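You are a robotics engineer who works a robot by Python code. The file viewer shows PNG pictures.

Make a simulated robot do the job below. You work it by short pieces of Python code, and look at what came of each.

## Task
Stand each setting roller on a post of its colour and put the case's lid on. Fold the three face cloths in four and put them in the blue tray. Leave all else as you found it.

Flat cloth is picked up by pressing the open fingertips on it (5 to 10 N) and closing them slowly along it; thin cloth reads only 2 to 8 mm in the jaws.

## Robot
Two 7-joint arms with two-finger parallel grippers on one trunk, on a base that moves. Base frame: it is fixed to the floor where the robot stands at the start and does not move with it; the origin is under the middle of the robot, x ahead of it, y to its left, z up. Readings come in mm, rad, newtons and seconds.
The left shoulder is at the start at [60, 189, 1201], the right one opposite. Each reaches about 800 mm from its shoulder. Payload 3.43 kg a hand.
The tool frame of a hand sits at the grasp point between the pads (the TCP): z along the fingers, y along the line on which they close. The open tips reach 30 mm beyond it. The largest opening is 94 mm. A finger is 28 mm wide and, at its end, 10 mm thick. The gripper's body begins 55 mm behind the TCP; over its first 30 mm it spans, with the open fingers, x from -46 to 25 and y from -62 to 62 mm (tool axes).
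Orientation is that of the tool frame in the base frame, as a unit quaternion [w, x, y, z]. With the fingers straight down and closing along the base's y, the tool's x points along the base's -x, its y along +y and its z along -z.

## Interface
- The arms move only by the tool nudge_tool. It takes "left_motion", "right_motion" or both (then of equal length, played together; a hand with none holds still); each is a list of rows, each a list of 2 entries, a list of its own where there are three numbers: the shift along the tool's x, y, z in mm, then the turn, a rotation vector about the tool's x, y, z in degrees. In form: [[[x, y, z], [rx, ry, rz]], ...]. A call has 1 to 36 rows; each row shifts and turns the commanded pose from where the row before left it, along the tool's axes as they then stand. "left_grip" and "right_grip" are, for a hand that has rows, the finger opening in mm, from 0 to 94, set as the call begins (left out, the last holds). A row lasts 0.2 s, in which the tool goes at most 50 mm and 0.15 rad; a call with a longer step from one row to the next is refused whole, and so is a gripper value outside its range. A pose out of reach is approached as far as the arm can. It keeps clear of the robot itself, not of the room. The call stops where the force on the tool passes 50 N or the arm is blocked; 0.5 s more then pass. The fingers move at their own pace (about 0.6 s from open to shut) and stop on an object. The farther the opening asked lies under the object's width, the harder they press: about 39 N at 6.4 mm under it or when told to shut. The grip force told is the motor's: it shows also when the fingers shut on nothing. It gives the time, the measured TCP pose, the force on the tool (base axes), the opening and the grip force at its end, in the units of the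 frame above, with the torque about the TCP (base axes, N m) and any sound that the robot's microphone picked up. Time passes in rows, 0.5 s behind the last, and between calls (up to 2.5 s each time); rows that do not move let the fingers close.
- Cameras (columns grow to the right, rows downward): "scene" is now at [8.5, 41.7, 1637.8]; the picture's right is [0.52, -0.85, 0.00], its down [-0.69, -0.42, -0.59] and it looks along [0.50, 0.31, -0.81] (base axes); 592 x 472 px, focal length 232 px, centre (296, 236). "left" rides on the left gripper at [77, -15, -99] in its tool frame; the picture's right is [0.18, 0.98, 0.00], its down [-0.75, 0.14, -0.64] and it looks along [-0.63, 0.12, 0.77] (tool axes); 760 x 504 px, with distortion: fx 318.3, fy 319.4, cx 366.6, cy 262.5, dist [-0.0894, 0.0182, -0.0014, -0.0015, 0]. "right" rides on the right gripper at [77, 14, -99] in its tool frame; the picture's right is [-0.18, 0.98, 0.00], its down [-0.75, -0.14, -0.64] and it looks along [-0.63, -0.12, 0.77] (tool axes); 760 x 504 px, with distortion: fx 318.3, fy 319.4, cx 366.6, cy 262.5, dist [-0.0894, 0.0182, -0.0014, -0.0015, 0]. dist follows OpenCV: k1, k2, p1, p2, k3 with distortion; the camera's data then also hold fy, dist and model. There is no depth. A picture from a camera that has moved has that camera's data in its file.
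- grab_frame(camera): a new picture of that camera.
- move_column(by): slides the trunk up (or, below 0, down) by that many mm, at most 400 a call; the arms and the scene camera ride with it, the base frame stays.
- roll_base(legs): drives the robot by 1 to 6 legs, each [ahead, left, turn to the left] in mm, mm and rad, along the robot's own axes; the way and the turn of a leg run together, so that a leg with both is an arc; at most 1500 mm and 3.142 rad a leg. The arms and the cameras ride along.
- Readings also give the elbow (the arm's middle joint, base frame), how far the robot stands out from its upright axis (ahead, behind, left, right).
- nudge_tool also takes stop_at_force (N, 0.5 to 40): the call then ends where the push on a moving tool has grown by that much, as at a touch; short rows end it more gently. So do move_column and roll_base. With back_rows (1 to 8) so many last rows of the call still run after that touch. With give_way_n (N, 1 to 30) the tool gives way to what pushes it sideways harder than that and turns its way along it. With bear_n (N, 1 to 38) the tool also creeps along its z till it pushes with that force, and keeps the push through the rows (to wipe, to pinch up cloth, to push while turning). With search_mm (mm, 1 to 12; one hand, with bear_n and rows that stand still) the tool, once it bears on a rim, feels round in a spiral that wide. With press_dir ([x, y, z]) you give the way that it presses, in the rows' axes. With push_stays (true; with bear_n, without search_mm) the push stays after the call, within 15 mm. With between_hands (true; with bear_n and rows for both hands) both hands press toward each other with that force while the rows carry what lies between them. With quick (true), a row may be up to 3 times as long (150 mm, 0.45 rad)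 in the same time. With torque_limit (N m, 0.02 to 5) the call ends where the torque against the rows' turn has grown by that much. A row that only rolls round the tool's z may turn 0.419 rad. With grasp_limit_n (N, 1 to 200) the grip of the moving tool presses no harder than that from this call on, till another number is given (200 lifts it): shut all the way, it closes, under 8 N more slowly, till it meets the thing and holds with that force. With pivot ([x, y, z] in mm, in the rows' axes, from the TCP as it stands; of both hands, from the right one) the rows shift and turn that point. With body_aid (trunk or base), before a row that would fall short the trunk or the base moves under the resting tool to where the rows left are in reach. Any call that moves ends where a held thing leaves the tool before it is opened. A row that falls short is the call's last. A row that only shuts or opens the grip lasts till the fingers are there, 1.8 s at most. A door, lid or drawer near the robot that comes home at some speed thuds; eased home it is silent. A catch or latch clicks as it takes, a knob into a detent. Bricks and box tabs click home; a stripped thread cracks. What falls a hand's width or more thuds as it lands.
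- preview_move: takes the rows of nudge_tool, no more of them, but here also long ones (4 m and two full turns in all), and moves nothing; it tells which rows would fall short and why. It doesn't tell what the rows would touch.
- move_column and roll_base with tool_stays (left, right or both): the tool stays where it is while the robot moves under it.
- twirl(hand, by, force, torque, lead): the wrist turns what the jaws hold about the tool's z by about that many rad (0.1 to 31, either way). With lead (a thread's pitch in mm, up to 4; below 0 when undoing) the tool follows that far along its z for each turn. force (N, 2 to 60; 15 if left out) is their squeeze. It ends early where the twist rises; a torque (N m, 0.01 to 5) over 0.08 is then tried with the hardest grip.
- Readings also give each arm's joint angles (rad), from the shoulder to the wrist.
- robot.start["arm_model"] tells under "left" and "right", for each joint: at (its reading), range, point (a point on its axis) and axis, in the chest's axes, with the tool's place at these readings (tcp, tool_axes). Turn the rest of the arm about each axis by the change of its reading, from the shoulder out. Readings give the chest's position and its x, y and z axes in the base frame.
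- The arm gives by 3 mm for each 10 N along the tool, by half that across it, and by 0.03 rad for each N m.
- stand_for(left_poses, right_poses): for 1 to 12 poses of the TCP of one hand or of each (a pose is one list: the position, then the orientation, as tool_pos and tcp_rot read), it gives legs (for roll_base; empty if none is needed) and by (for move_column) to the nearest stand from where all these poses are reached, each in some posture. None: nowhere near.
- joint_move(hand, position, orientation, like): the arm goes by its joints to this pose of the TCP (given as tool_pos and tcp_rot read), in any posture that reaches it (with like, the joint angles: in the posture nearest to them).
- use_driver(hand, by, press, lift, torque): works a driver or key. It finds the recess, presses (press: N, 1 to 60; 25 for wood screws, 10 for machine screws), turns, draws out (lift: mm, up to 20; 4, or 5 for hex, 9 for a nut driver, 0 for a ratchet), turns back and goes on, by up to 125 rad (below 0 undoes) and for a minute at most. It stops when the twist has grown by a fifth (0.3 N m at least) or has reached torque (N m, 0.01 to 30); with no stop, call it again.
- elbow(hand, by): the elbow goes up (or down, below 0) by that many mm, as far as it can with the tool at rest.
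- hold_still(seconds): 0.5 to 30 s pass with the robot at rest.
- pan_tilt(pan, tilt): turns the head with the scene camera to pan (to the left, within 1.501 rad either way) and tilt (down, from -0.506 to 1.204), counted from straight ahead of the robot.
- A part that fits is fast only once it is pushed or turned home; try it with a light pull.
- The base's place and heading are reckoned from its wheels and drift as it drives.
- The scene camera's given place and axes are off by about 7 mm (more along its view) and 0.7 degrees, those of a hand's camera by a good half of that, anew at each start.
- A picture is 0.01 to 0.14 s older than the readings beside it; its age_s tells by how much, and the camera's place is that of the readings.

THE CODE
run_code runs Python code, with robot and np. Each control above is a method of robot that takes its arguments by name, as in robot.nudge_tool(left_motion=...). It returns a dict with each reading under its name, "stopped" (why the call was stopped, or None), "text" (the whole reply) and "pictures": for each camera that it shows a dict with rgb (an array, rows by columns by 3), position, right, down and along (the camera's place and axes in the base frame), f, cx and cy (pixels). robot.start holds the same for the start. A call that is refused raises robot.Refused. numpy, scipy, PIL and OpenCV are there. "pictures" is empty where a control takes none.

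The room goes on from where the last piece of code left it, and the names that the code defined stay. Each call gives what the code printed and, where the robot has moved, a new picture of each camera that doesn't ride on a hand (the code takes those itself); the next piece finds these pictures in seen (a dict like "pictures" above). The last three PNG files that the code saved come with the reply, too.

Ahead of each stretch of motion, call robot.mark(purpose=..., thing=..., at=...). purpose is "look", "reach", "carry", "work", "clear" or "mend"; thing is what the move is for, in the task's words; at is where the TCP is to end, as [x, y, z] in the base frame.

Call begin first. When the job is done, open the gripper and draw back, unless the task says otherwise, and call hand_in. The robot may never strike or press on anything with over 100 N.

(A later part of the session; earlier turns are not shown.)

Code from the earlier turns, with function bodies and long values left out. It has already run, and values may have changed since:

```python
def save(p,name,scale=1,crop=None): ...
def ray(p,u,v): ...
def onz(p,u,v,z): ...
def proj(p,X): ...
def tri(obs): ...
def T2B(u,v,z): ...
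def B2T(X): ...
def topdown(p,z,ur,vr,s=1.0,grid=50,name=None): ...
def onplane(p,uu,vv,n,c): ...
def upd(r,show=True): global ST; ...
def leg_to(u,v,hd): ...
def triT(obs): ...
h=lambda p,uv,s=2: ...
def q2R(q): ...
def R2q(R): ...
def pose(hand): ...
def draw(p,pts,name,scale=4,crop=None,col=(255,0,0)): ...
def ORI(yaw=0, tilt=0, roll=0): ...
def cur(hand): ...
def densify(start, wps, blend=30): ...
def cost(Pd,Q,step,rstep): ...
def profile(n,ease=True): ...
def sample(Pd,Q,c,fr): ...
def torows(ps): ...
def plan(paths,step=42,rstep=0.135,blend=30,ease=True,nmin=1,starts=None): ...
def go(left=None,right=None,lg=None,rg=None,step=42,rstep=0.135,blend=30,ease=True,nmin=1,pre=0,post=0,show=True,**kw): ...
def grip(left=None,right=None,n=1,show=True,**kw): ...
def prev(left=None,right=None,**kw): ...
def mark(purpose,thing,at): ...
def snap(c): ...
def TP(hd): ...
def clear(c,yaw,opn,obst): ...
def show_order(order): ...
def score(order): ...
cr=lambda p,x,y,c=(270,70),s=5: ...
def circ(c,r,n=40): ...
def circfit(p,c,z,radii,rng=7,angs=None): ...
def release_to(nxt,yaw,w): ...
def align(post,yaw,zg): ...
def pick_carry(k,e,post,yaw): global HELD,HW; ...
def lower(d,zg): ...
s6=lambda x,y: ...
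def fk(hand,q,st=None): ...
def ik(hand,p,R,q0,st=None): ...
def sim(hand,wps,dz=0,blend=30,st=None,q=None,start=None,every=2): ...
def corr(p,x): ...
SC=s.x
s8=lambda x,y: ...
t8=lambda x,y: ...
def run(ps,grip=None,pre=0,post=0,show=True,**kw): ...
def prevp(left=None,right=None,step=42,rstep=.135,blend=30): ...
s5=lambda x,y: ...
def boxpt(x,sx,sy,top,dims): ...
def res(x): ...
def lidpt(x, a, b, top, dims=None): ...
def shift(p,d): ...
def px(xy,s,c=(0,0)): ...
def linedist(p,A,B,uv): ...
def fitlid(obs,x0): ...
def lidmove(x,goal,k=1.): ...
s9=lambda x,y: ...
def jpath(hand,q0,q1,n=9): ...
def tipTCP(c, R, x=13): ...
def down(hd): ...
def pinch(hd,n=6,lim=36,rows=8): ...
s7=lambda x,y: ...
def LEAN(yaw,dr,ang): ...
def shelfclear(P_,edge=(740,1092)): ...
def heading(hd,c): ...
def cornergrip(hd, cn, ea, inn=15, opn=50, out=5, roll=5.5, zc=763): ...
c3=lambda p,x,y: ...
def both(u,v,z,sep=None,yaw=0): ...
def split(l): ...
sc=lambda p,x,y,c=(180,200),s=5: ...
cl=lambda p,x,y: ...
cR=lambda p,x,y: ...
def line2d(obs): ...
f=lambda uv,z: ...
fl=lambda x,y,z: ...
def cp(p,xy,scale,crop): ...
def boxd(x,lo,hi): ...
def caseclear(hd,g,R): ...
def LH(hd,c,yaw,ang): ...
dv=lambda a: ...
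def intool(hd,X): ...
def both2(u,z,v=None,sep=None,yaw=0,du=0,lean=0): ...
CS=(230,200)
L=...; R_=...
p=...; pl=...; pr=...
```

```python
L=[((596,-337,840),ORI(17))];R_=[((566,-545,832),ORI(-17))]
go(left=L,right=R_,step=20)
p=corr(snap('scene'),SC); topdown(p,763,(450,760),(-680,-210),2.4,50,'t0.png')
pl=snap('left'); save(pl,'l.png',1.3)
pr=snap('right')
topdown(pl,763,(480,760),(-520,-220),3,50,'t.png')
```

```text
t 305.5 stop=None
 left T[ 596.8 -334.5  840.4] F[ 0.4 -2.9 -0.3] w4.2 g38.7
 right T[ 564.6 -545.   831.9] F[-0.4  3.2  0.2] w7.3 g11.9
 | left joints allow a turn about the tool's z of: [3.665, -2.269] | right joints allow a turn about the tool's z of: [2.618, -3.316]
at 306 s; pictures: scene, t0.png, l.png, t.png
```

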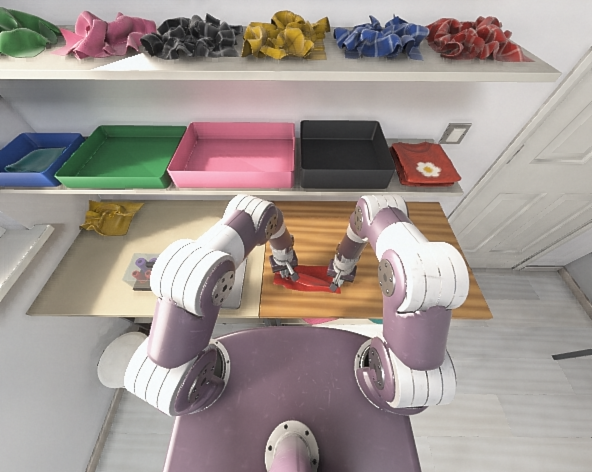

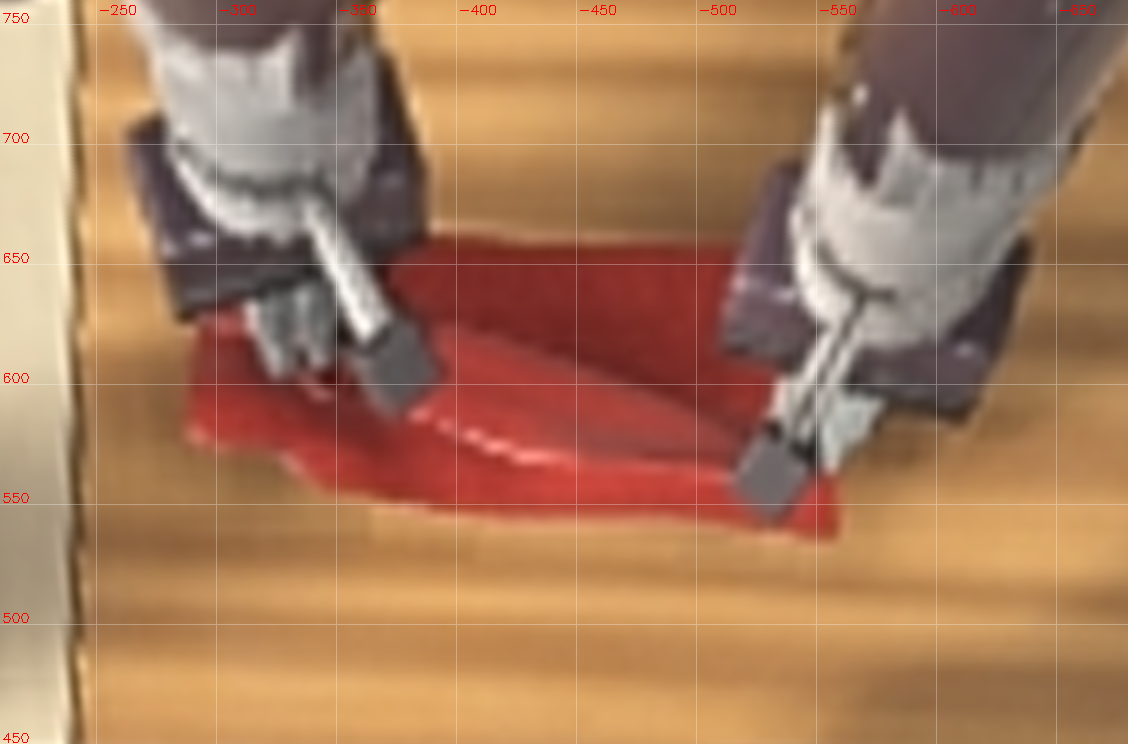

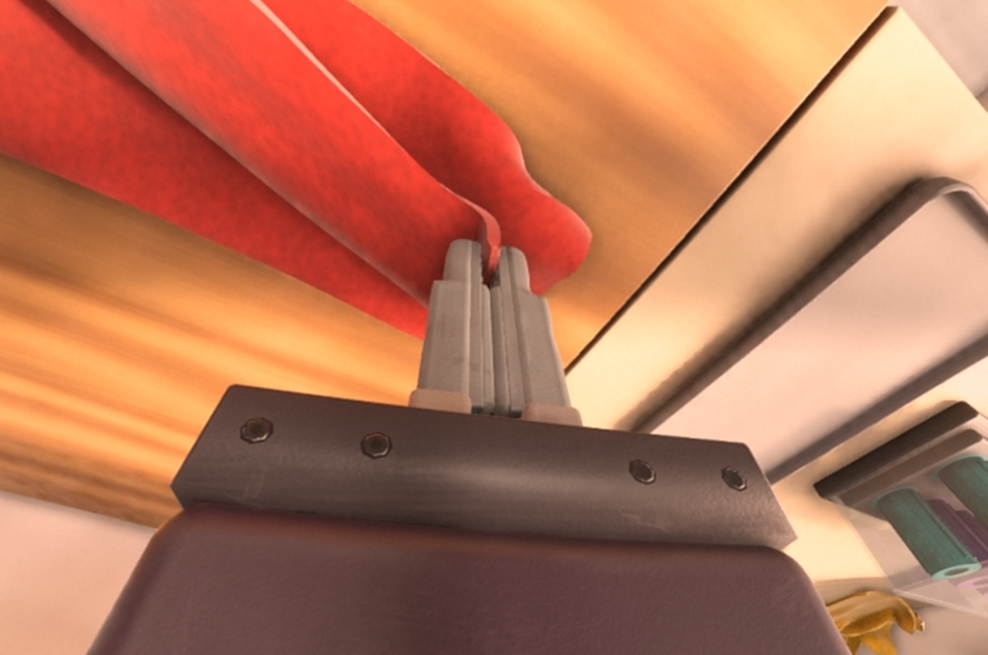

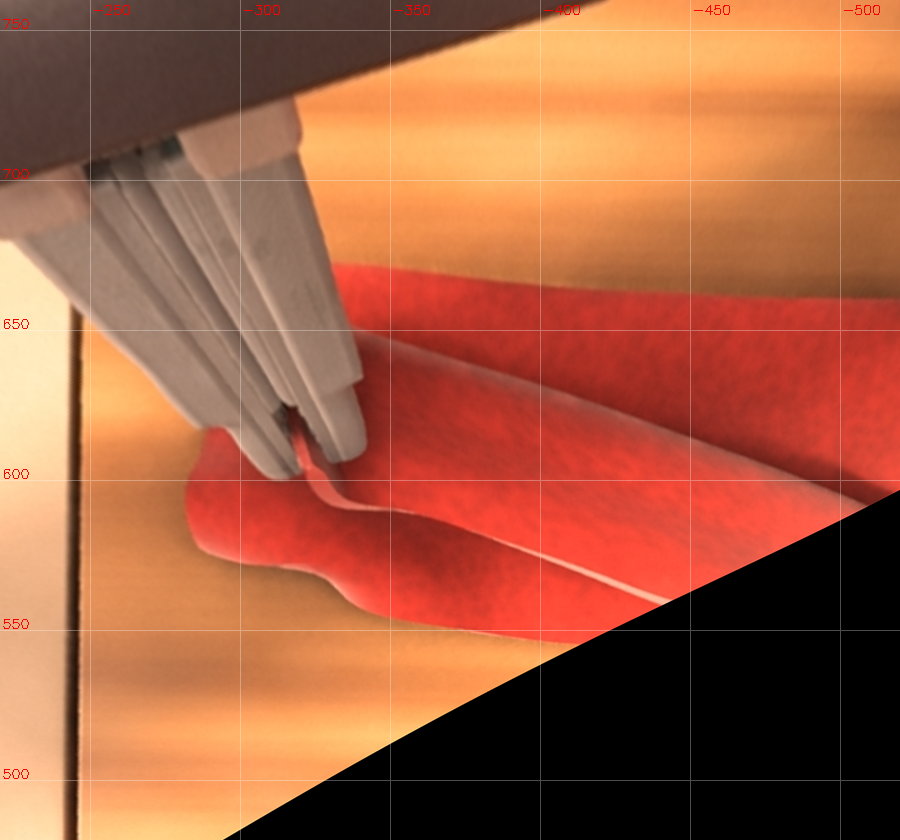

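```python
save(pl,'l.png',6,(310,50,490,250))
save(pr,'r.png',1.5)
```

```text
at 306 s; pictures: l.png, r.png
```

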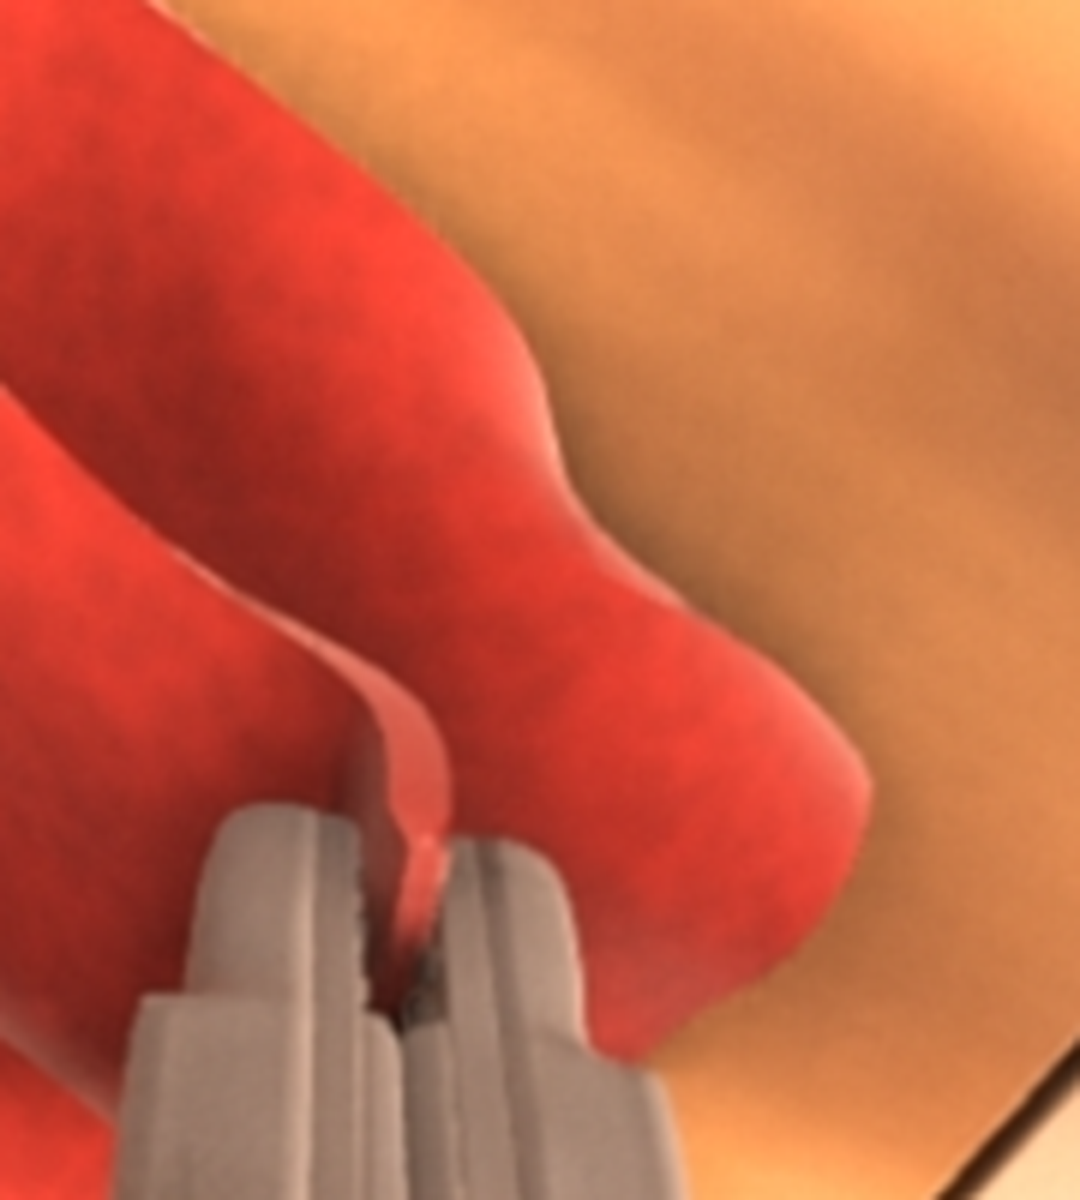

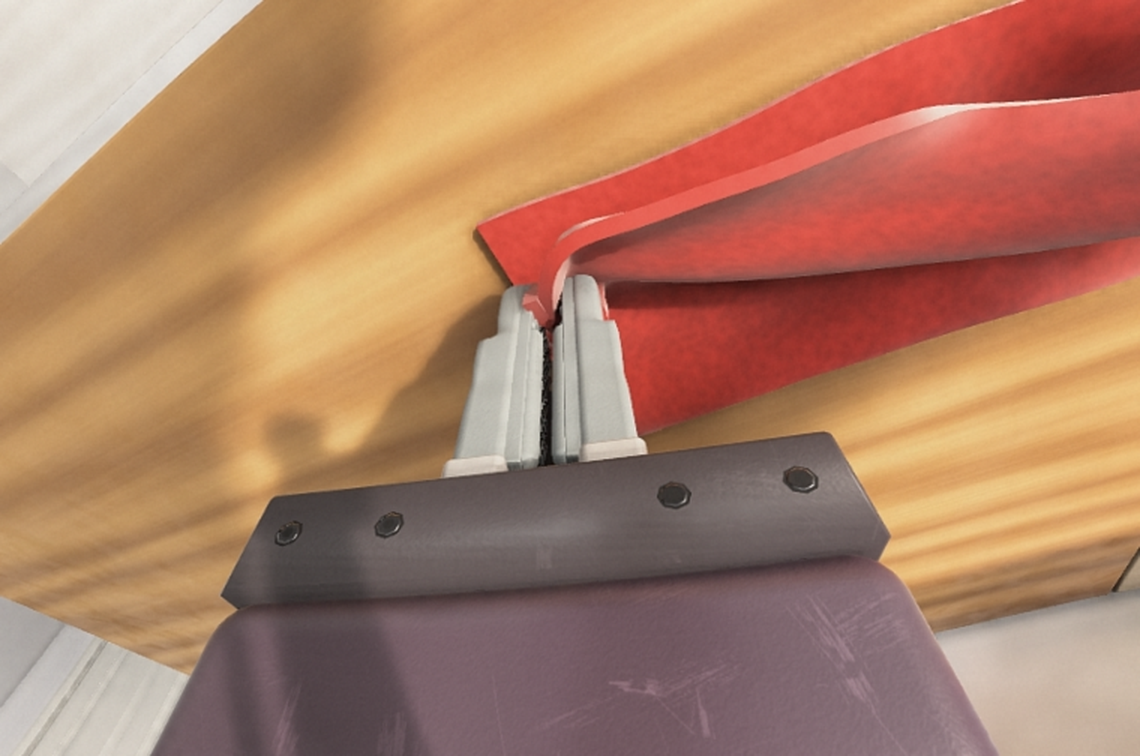

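```python
topdown(p,1117,(650,850),(-800,-100),1.6,50,'t0.png')
SEP2=208;V0=-450
L,R_=split([both2(580,880,-442),both2(545,980),both2(490,1055),both2(458,1075)])
if prevp(left=L,right=R_,step=36):
    mark('mend','red face cloth',L[-1][0])
    go(left=L,right=R_,step=34,blend=25)
    p=corr(snap('scene'),SC); topdown(p,785,(400,700),(-700,-230),2.4,50,'t.png')
    pl=snap('left'); save(pl,'l.png',1.3)
    pr=snap('right')
```

```text
10 rows: every row is in reach
t 308.3 stop=None
 left T[ 457.6 -345.9 1075.1] F[ 0.3 -0.2  0. ] w4.2 g38.7
 right T[ 456.7 -555.8 1075.7] F[ 0.1  0.6 -0.4] w7.0 g10.9
 | left joints allow a turn about the tool's z of: [3.84, -2.094] | right joints allow a turn about the tool's z of: [2.618, -3.316]
at 311 s; pictures: scene, t0.png, t.png, l.png
```

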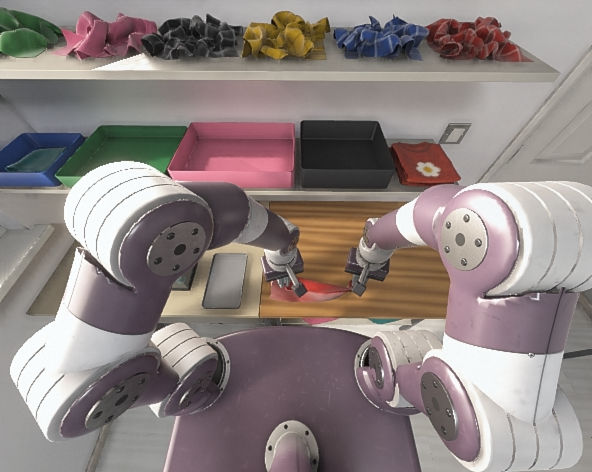

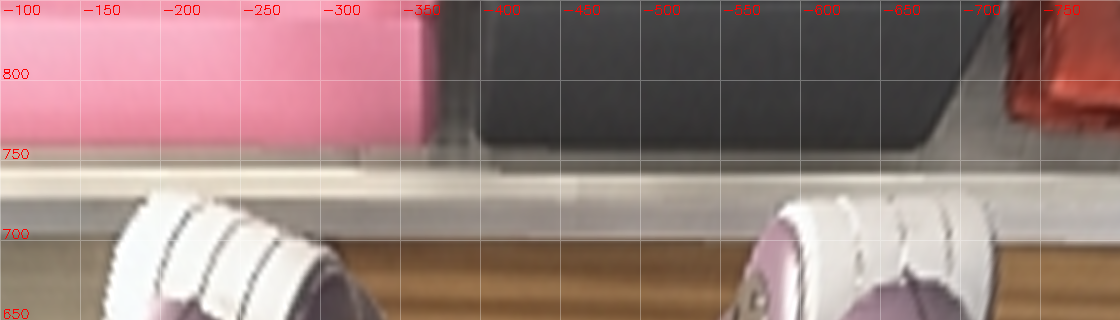

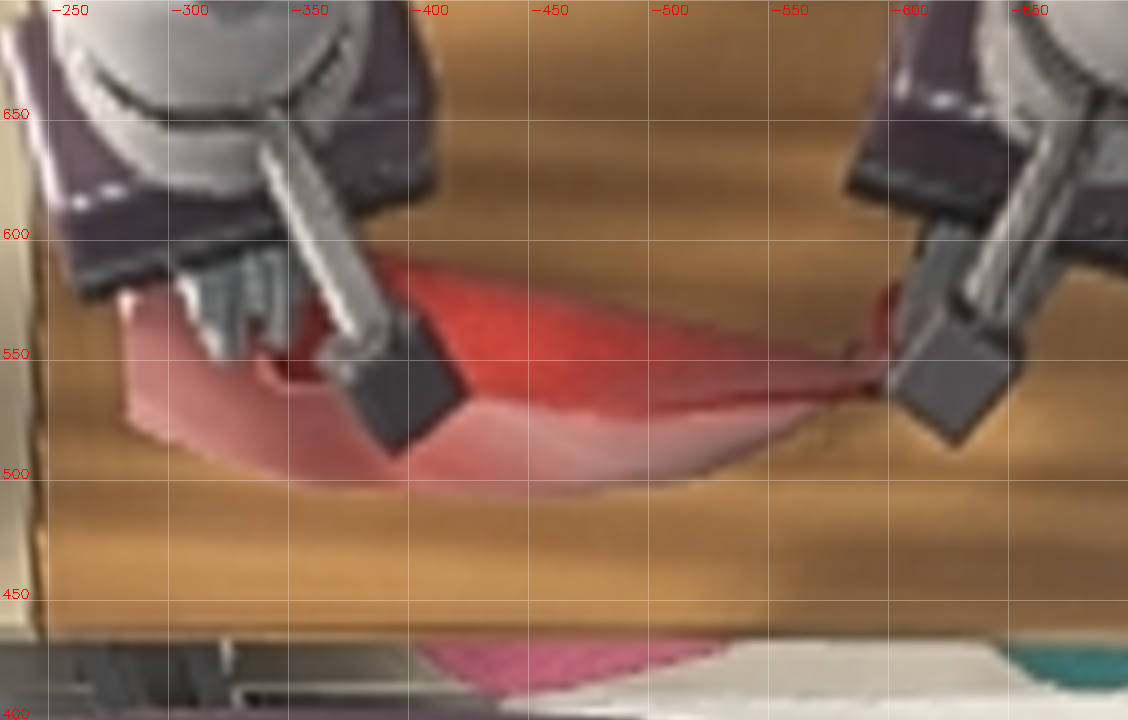

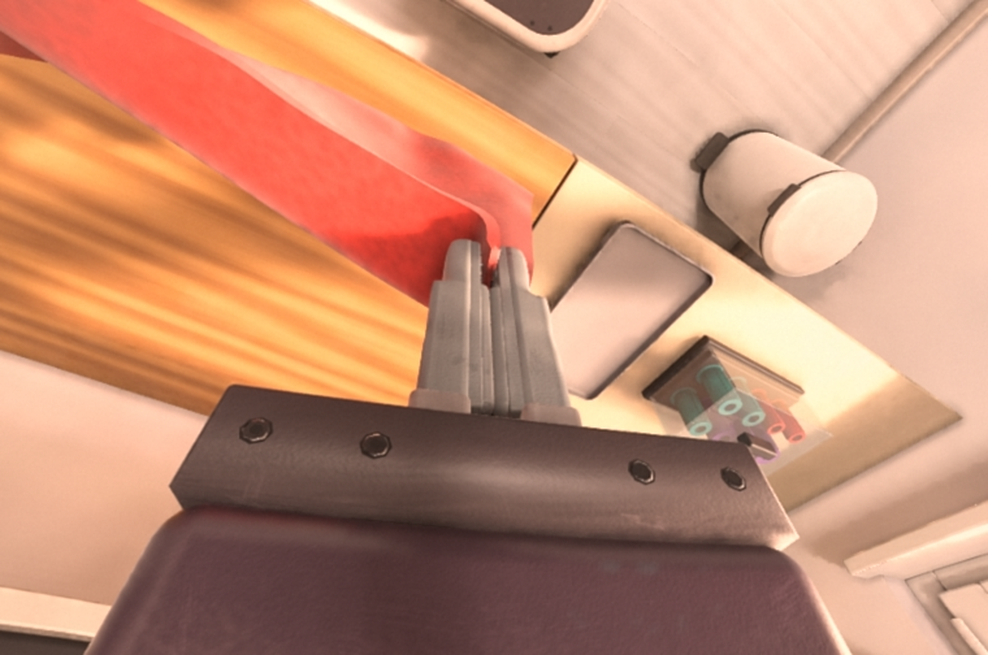

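```python
print(triT([(p,)+tuple(proj(p,T2B(525,-283,785))[0]),h(pl,(531,194),1.3)]))
L,R_=split([both2(472,1060),both2(512,1038),both2(570,1025),both2(648,1012),both2(660,975),both2(660,915),both2(638,888,-447),both2(612,862,-443),both2(604,842,-441)])
if prevp(left=L,right=R_,step=22):
    mark('work','red face cloth',L[-1][0])
    go(left=L,right=R_,step=22,blend=18)
    p=corr(snap('scene'),SC); topdown(p,763,(450,760),(-680,-210),2.4,50,'t.png')
    pl=snap('left'); save(pl,'l.png',1.3)
    pr=snap('right'); save(pr,'r.png',1.3)
```

```text
(array([ 463.3, -303.8,  923.1]), [9.0, 9.0])
20 rows: every row is in reach
t 315.8 stop=None
 left T[ 604.7 -334.5  842. ] F[ 0.1 -0.4 -0.1] w4.2 g39.3
 right T[ 602.8 -545.3  842.1] F[-0.2  0.7 -0.2] w7.0 g11.1
 | left joints allow a turn about the tool's z of: [3.665, -2.269] | right joints allow a turn about the tool's z of: [2.618, -3.316]
at 316 s; pictures: scene, t.png, l.png, r.png
```

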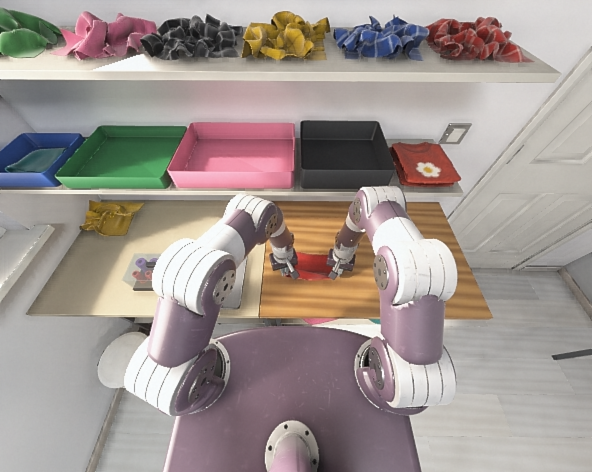

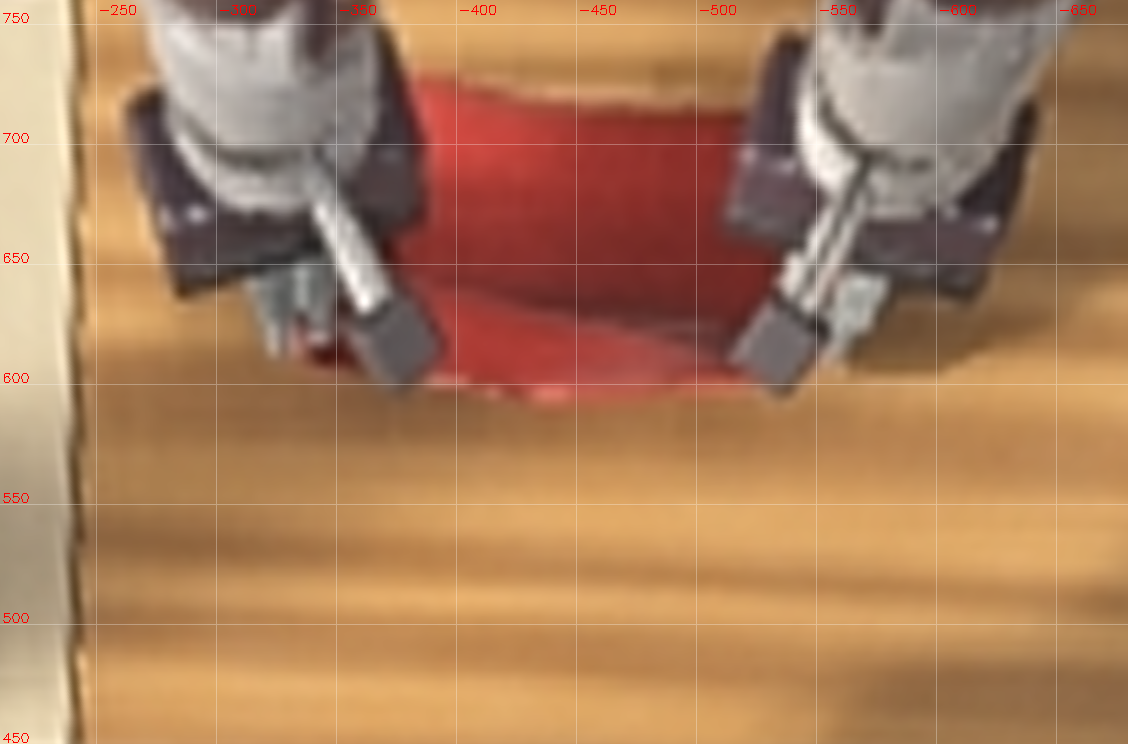

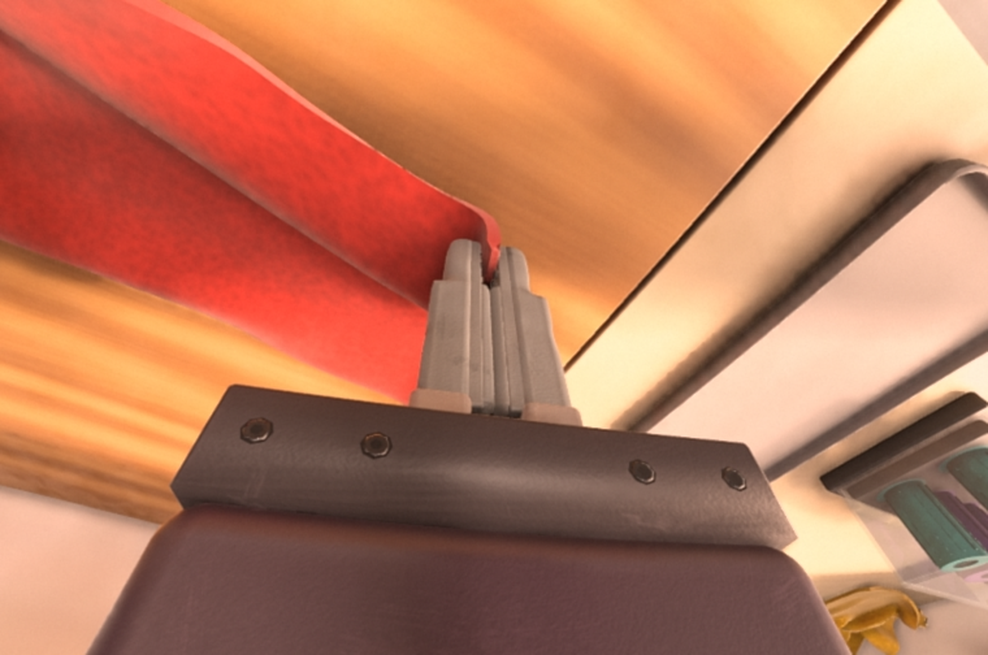

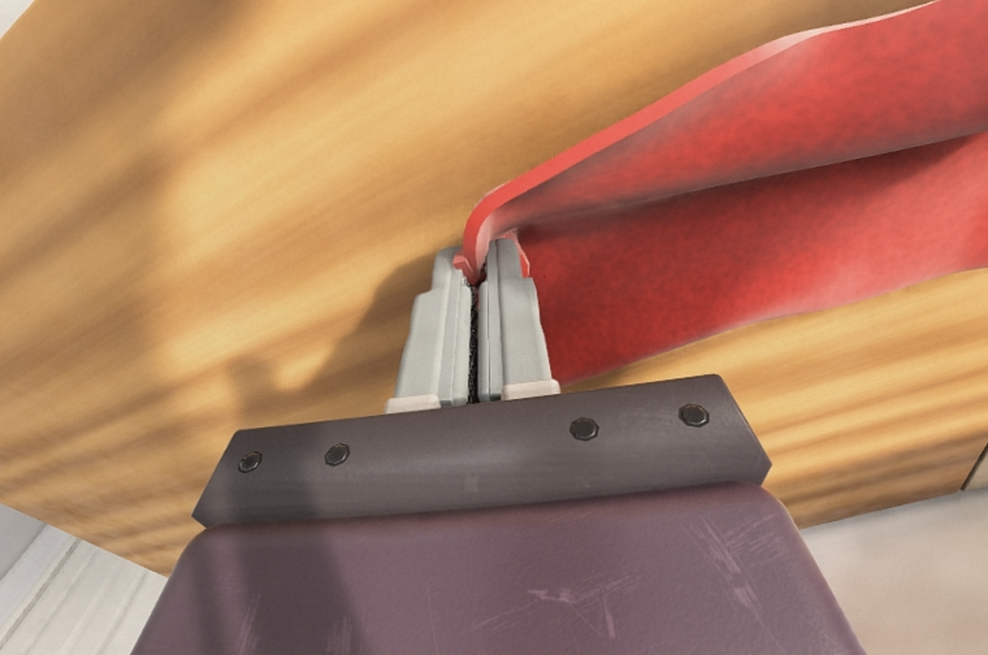

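```python
L,R_=split([both2(648,846,-441)])
go(left=L,right=R_,step=18)
p=corr(snap('scene'),SC); topdown(p,763,(520,800),(-680,-210),2.4,50,'t.png')
pl=snap('left'); save(pl,'l.png',1.3)
pr=snap('right'); save(pr,'r.png',1.3)
```

```text
t 317.0 stop=None
 left T[ 648.7 -334.2  846.4] F[ 0.2 -0.1  0.1] w4.2 g39.5
 right T[ 647.1 -545.1  846.4] F[-0.3  0.6 -0.1] w7.0 g10.9
 | left joints allow a turn about the tool's z of: [3.665, -2.269] | right joints allow a turn about the tool's z of: [2.618, -3.316]
at 317 s; pictures: scene, t.png, l.png, r.png
```

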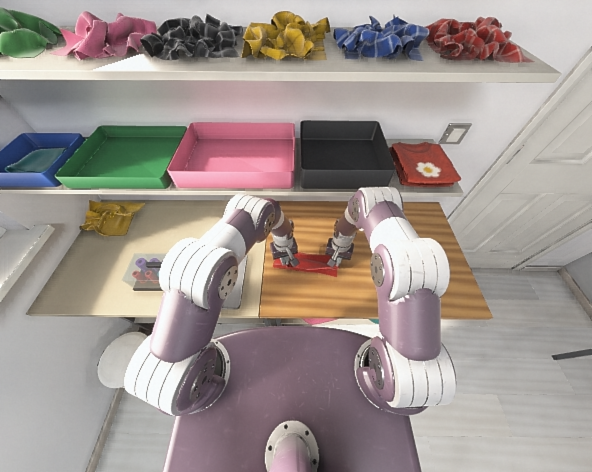

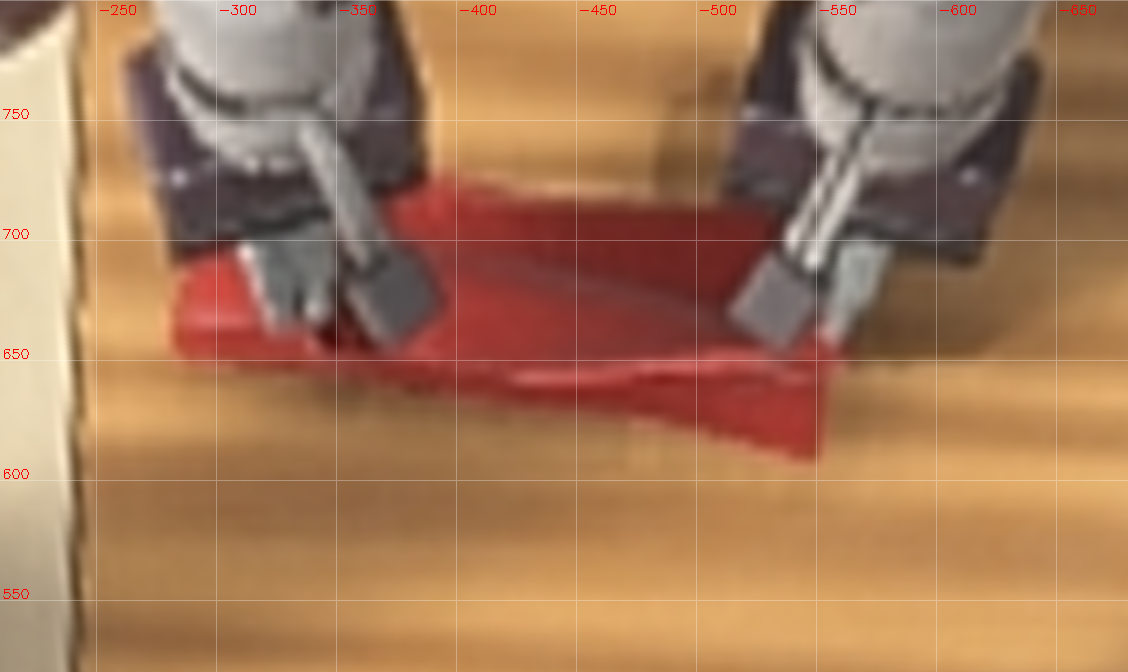

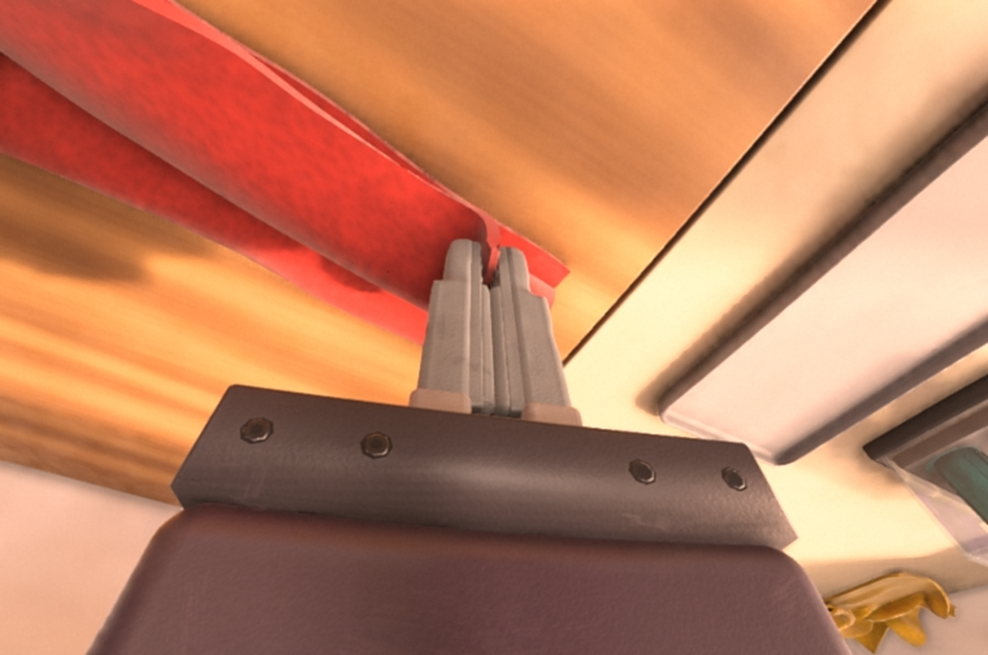

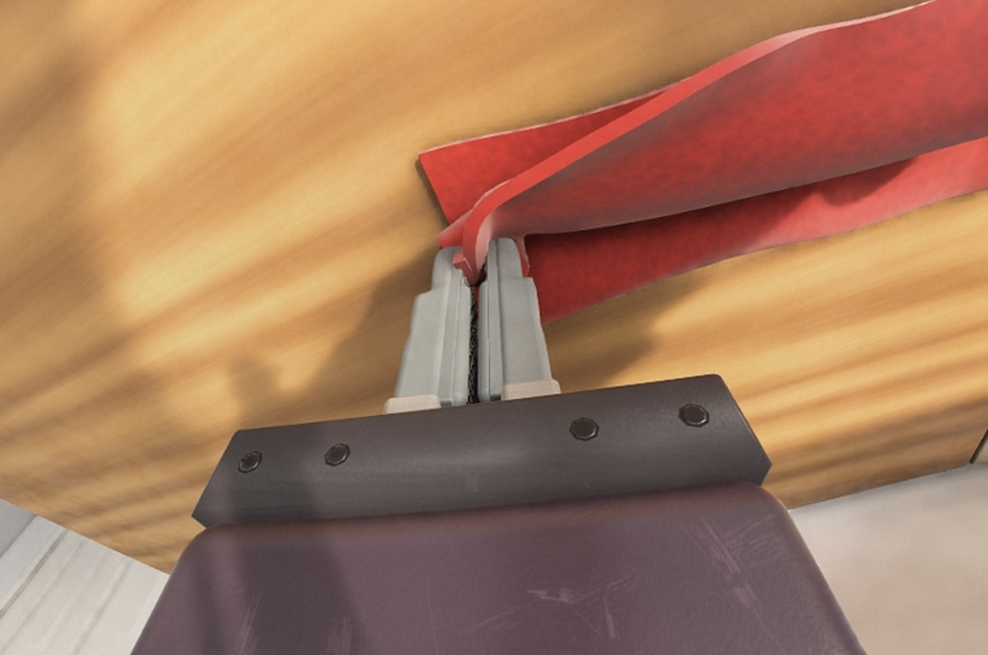

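```python
L,R_=split([both2(640,900,-444),both2(615,1010,-448),both2(560,1068),both2(456,1072)])
L2,R2=split([both2(466,1050),both2(490,1034),both2(540,1016),both2(595,966),both2(662,902),both2(630,888,-447),both2(595,862,-444),both2(582,845,-442)])
if prevp(left=L,right=R_,step=36):
    mark('mend','red face cloth',L[-1][0])
    go(left=L,right=R_,step=34,blend=30)
    p=corr(snap('scene'),SC); topdown(p,785,(400,700),(-700,-230),2.4,50,'t0.png')
    mark('work','red face cloth',L2[-1][0])
    go(left=L2,right=R2,step=22,blend=16)
    p=corr(snap('scene'),SC); topdown(p,763,(470,780),(-680,-210),2.4,50,'t.png')
    pl=snap('left'); save(pl,'l.png',1.3)
    pr=snap('right')
```

```text
11 rows: every row is in reach
t 319.9 stop=None
 left T[ 455.9 -345.7 1072.1] F[ 0.2  0.1 -0.7] w4.2 g39.3
 right T[ 454.2 -555.3 1072.8] F[ 0.2  0.4 -0.6] w7.0 g11.1
 | left joints allow a turn about the tool's z of: [3.84, -2.094] | right joints allow a turn about the tool's z of: [2.618, -3.316]
t 324.9 stop=None
 left T[ 582.2 -335.1  845.3] F[ 0.2 -0.7  0.2] w4.2 g39.1
 right T[ 580.9 -546.7  845.9] F[-0.2  1.  -0.2] w7.1 g11.0
 | left joints allow a turn about the tool's z of: [3.665, -2.269] | right joints allow a turn about the tool's z of: [2.618, -3.316]
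at 325 s; pictures: scene, t0.png, t.png, l.png
```

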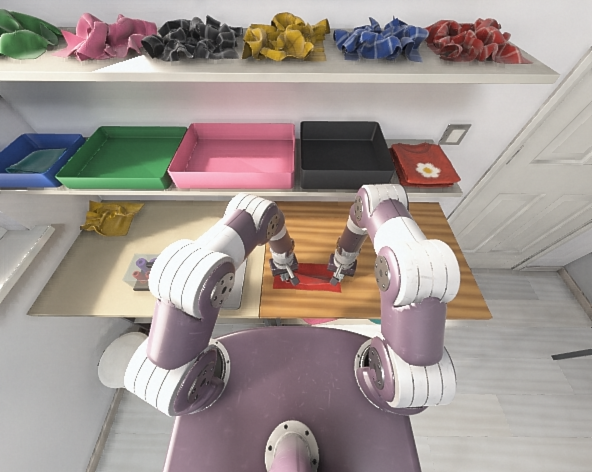

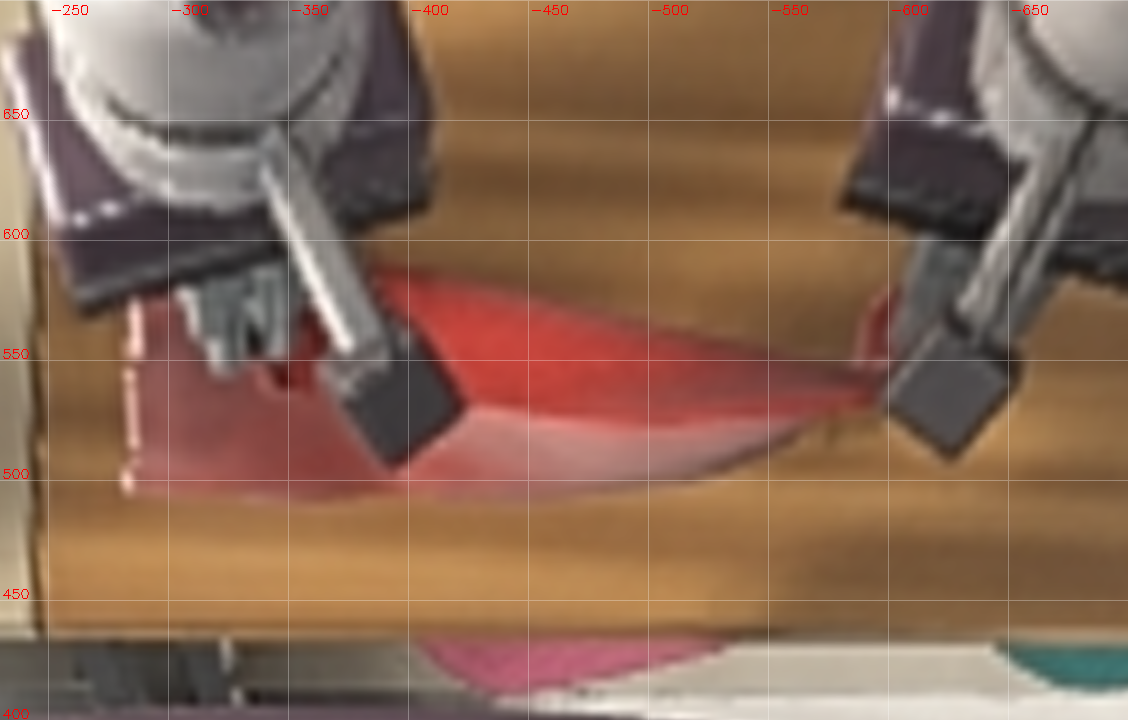

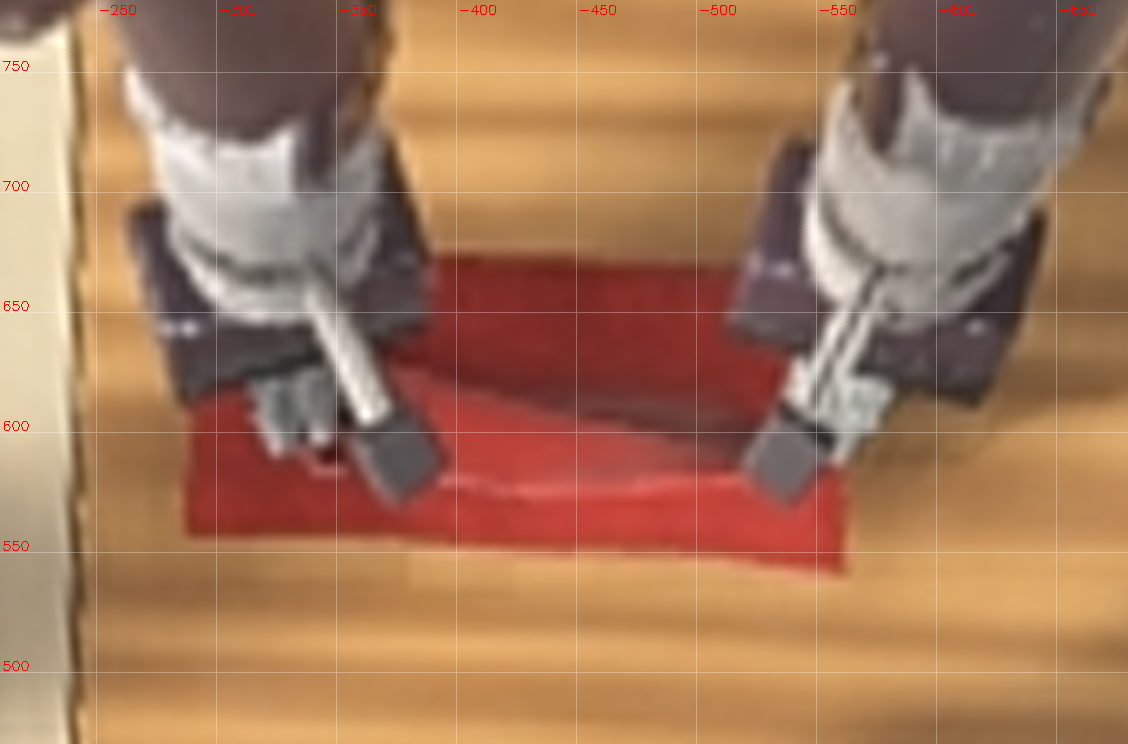

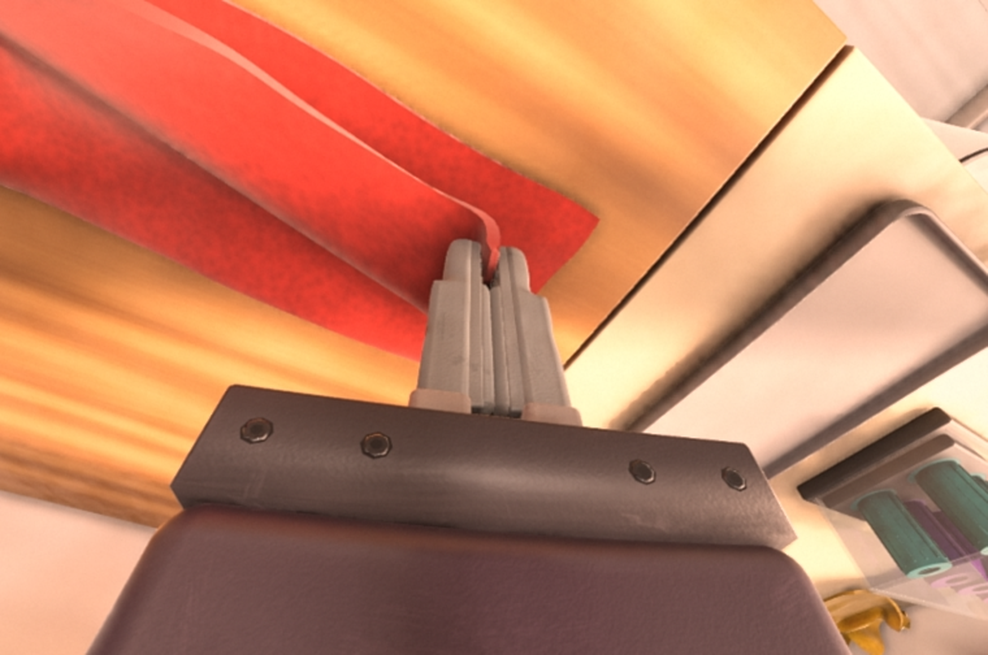

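```python
print(B2T(onz(*h(pl,(599,218),1.3),764)))
L=[((578,-318,815),ORI(14)),((576,-316,802),ORI(14))];R_=[((568,-528,815),ORI(-20)),((565,-526,802),ORI(-20))]
mark('work','red face cloth',L[-1][0])
go(left=L,right=R_,step=14,blend=8)
mark('clear','red face cloth',(540,-160,925))
L=[((576,-312,845),ORI(12)),((540,-160,925),ORI(5))];R_=[((567,-530,835),ORI(-18)),((590,-540,870),ORI(-6))]
if prevp(left=L,right=R_):
    grip(left=52,right=58,n=1)
    go(left=L,right=R_,step=36,blend=15)
p=corr(snap('scene'),SC); topdown(p,768,(470,780),(-680,-210),2.4,50,'t.png')
pr=snap('right'); save(pr,'r.png',1.3)
pl=snap('left'); save(pl,'l.png',1.3)
```

```text
[ 556.2 -286.6  764. ]
t 326.4 stop=None
 left T[ 576.1 -313.3  801.8] F[ 0.2 -1.5  0. ] w4.2 g39.1
 right T[ 564.1 -526.6  803.8] F[0.6 1.1 4.7] w7.2 g11.4
 | left joints allow a turn about the tool's z of: [3.665, -2.269] | right joints allow a turn about the tool's z of: [5.411, -6.283]
7 rows: every row is in reach
t 328.2 stop=None
 left T[ 576.7 -313.   802.2] F[-0.2  0.5 -0.1] w51.6 g0.1
 right T[ 564.6 -526.3  805.2] F[-0.1 -0.2  0.4] w58.2 g0.1
 | left joints allow a turn about the tool's z of: [3.665, -2.269] | right joints allow a turn about the tool's z of: [5.411, -6.283]
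t 330.3 stop=None
 left T[ 540.8 -157.8  926.4] F[0.3 0.7 0.1] w51.6 g0.0
 right T[ 589.2 -540.9  871.1] F[-0.2  0.  -0.1] w58.2 g0.0
 | left joints allow a turn about the tool's z of: [5.585, -2.967] | right joints allow a turn about the tool's z of: [2.793, -3.142]
at 330 s; pictures: scene, t.png, r.png, l.png
```

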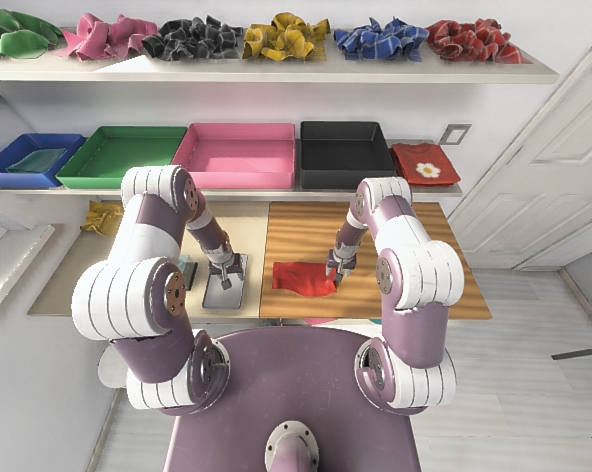

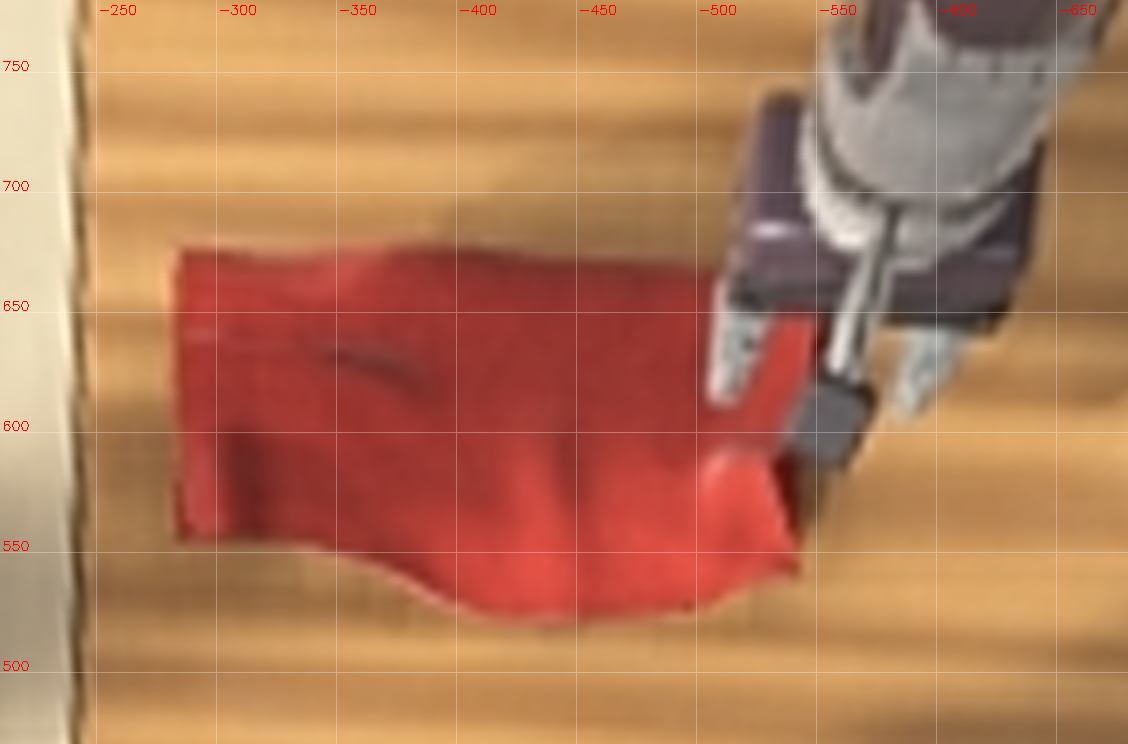

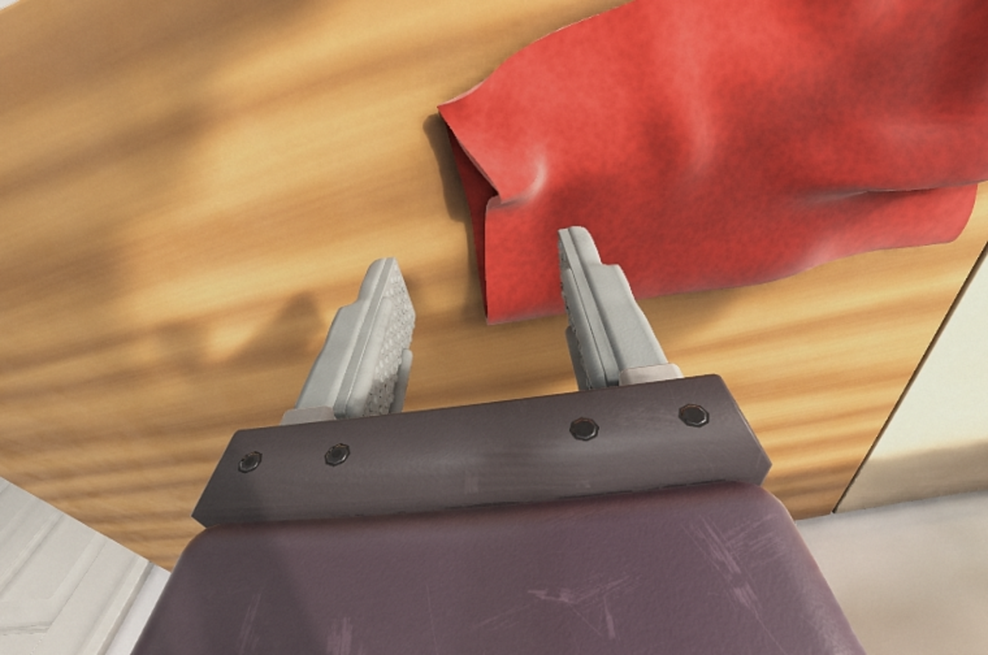

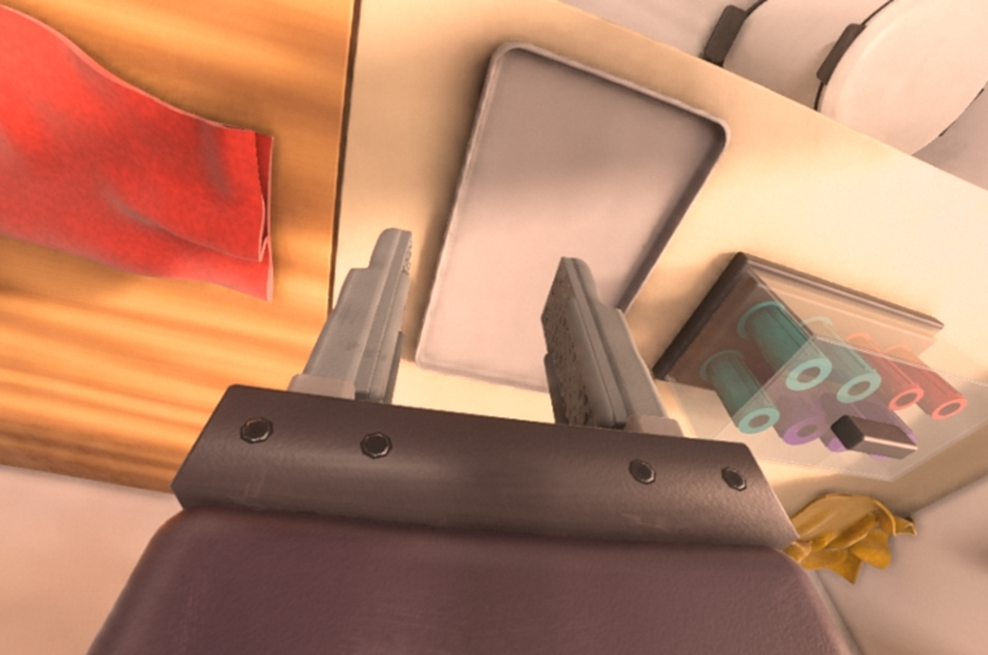

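```python
topdown(pr,768,(500,700),(-590,-390),5,20,'t.png')
topdown(pl,768,(500,700),(-440,-240),5,20,'t2.png')
save(pr,'r.png',5,(290,40,480,270))
```

```text
at 330 s; pictures: t.png, t2.png, r.png
```

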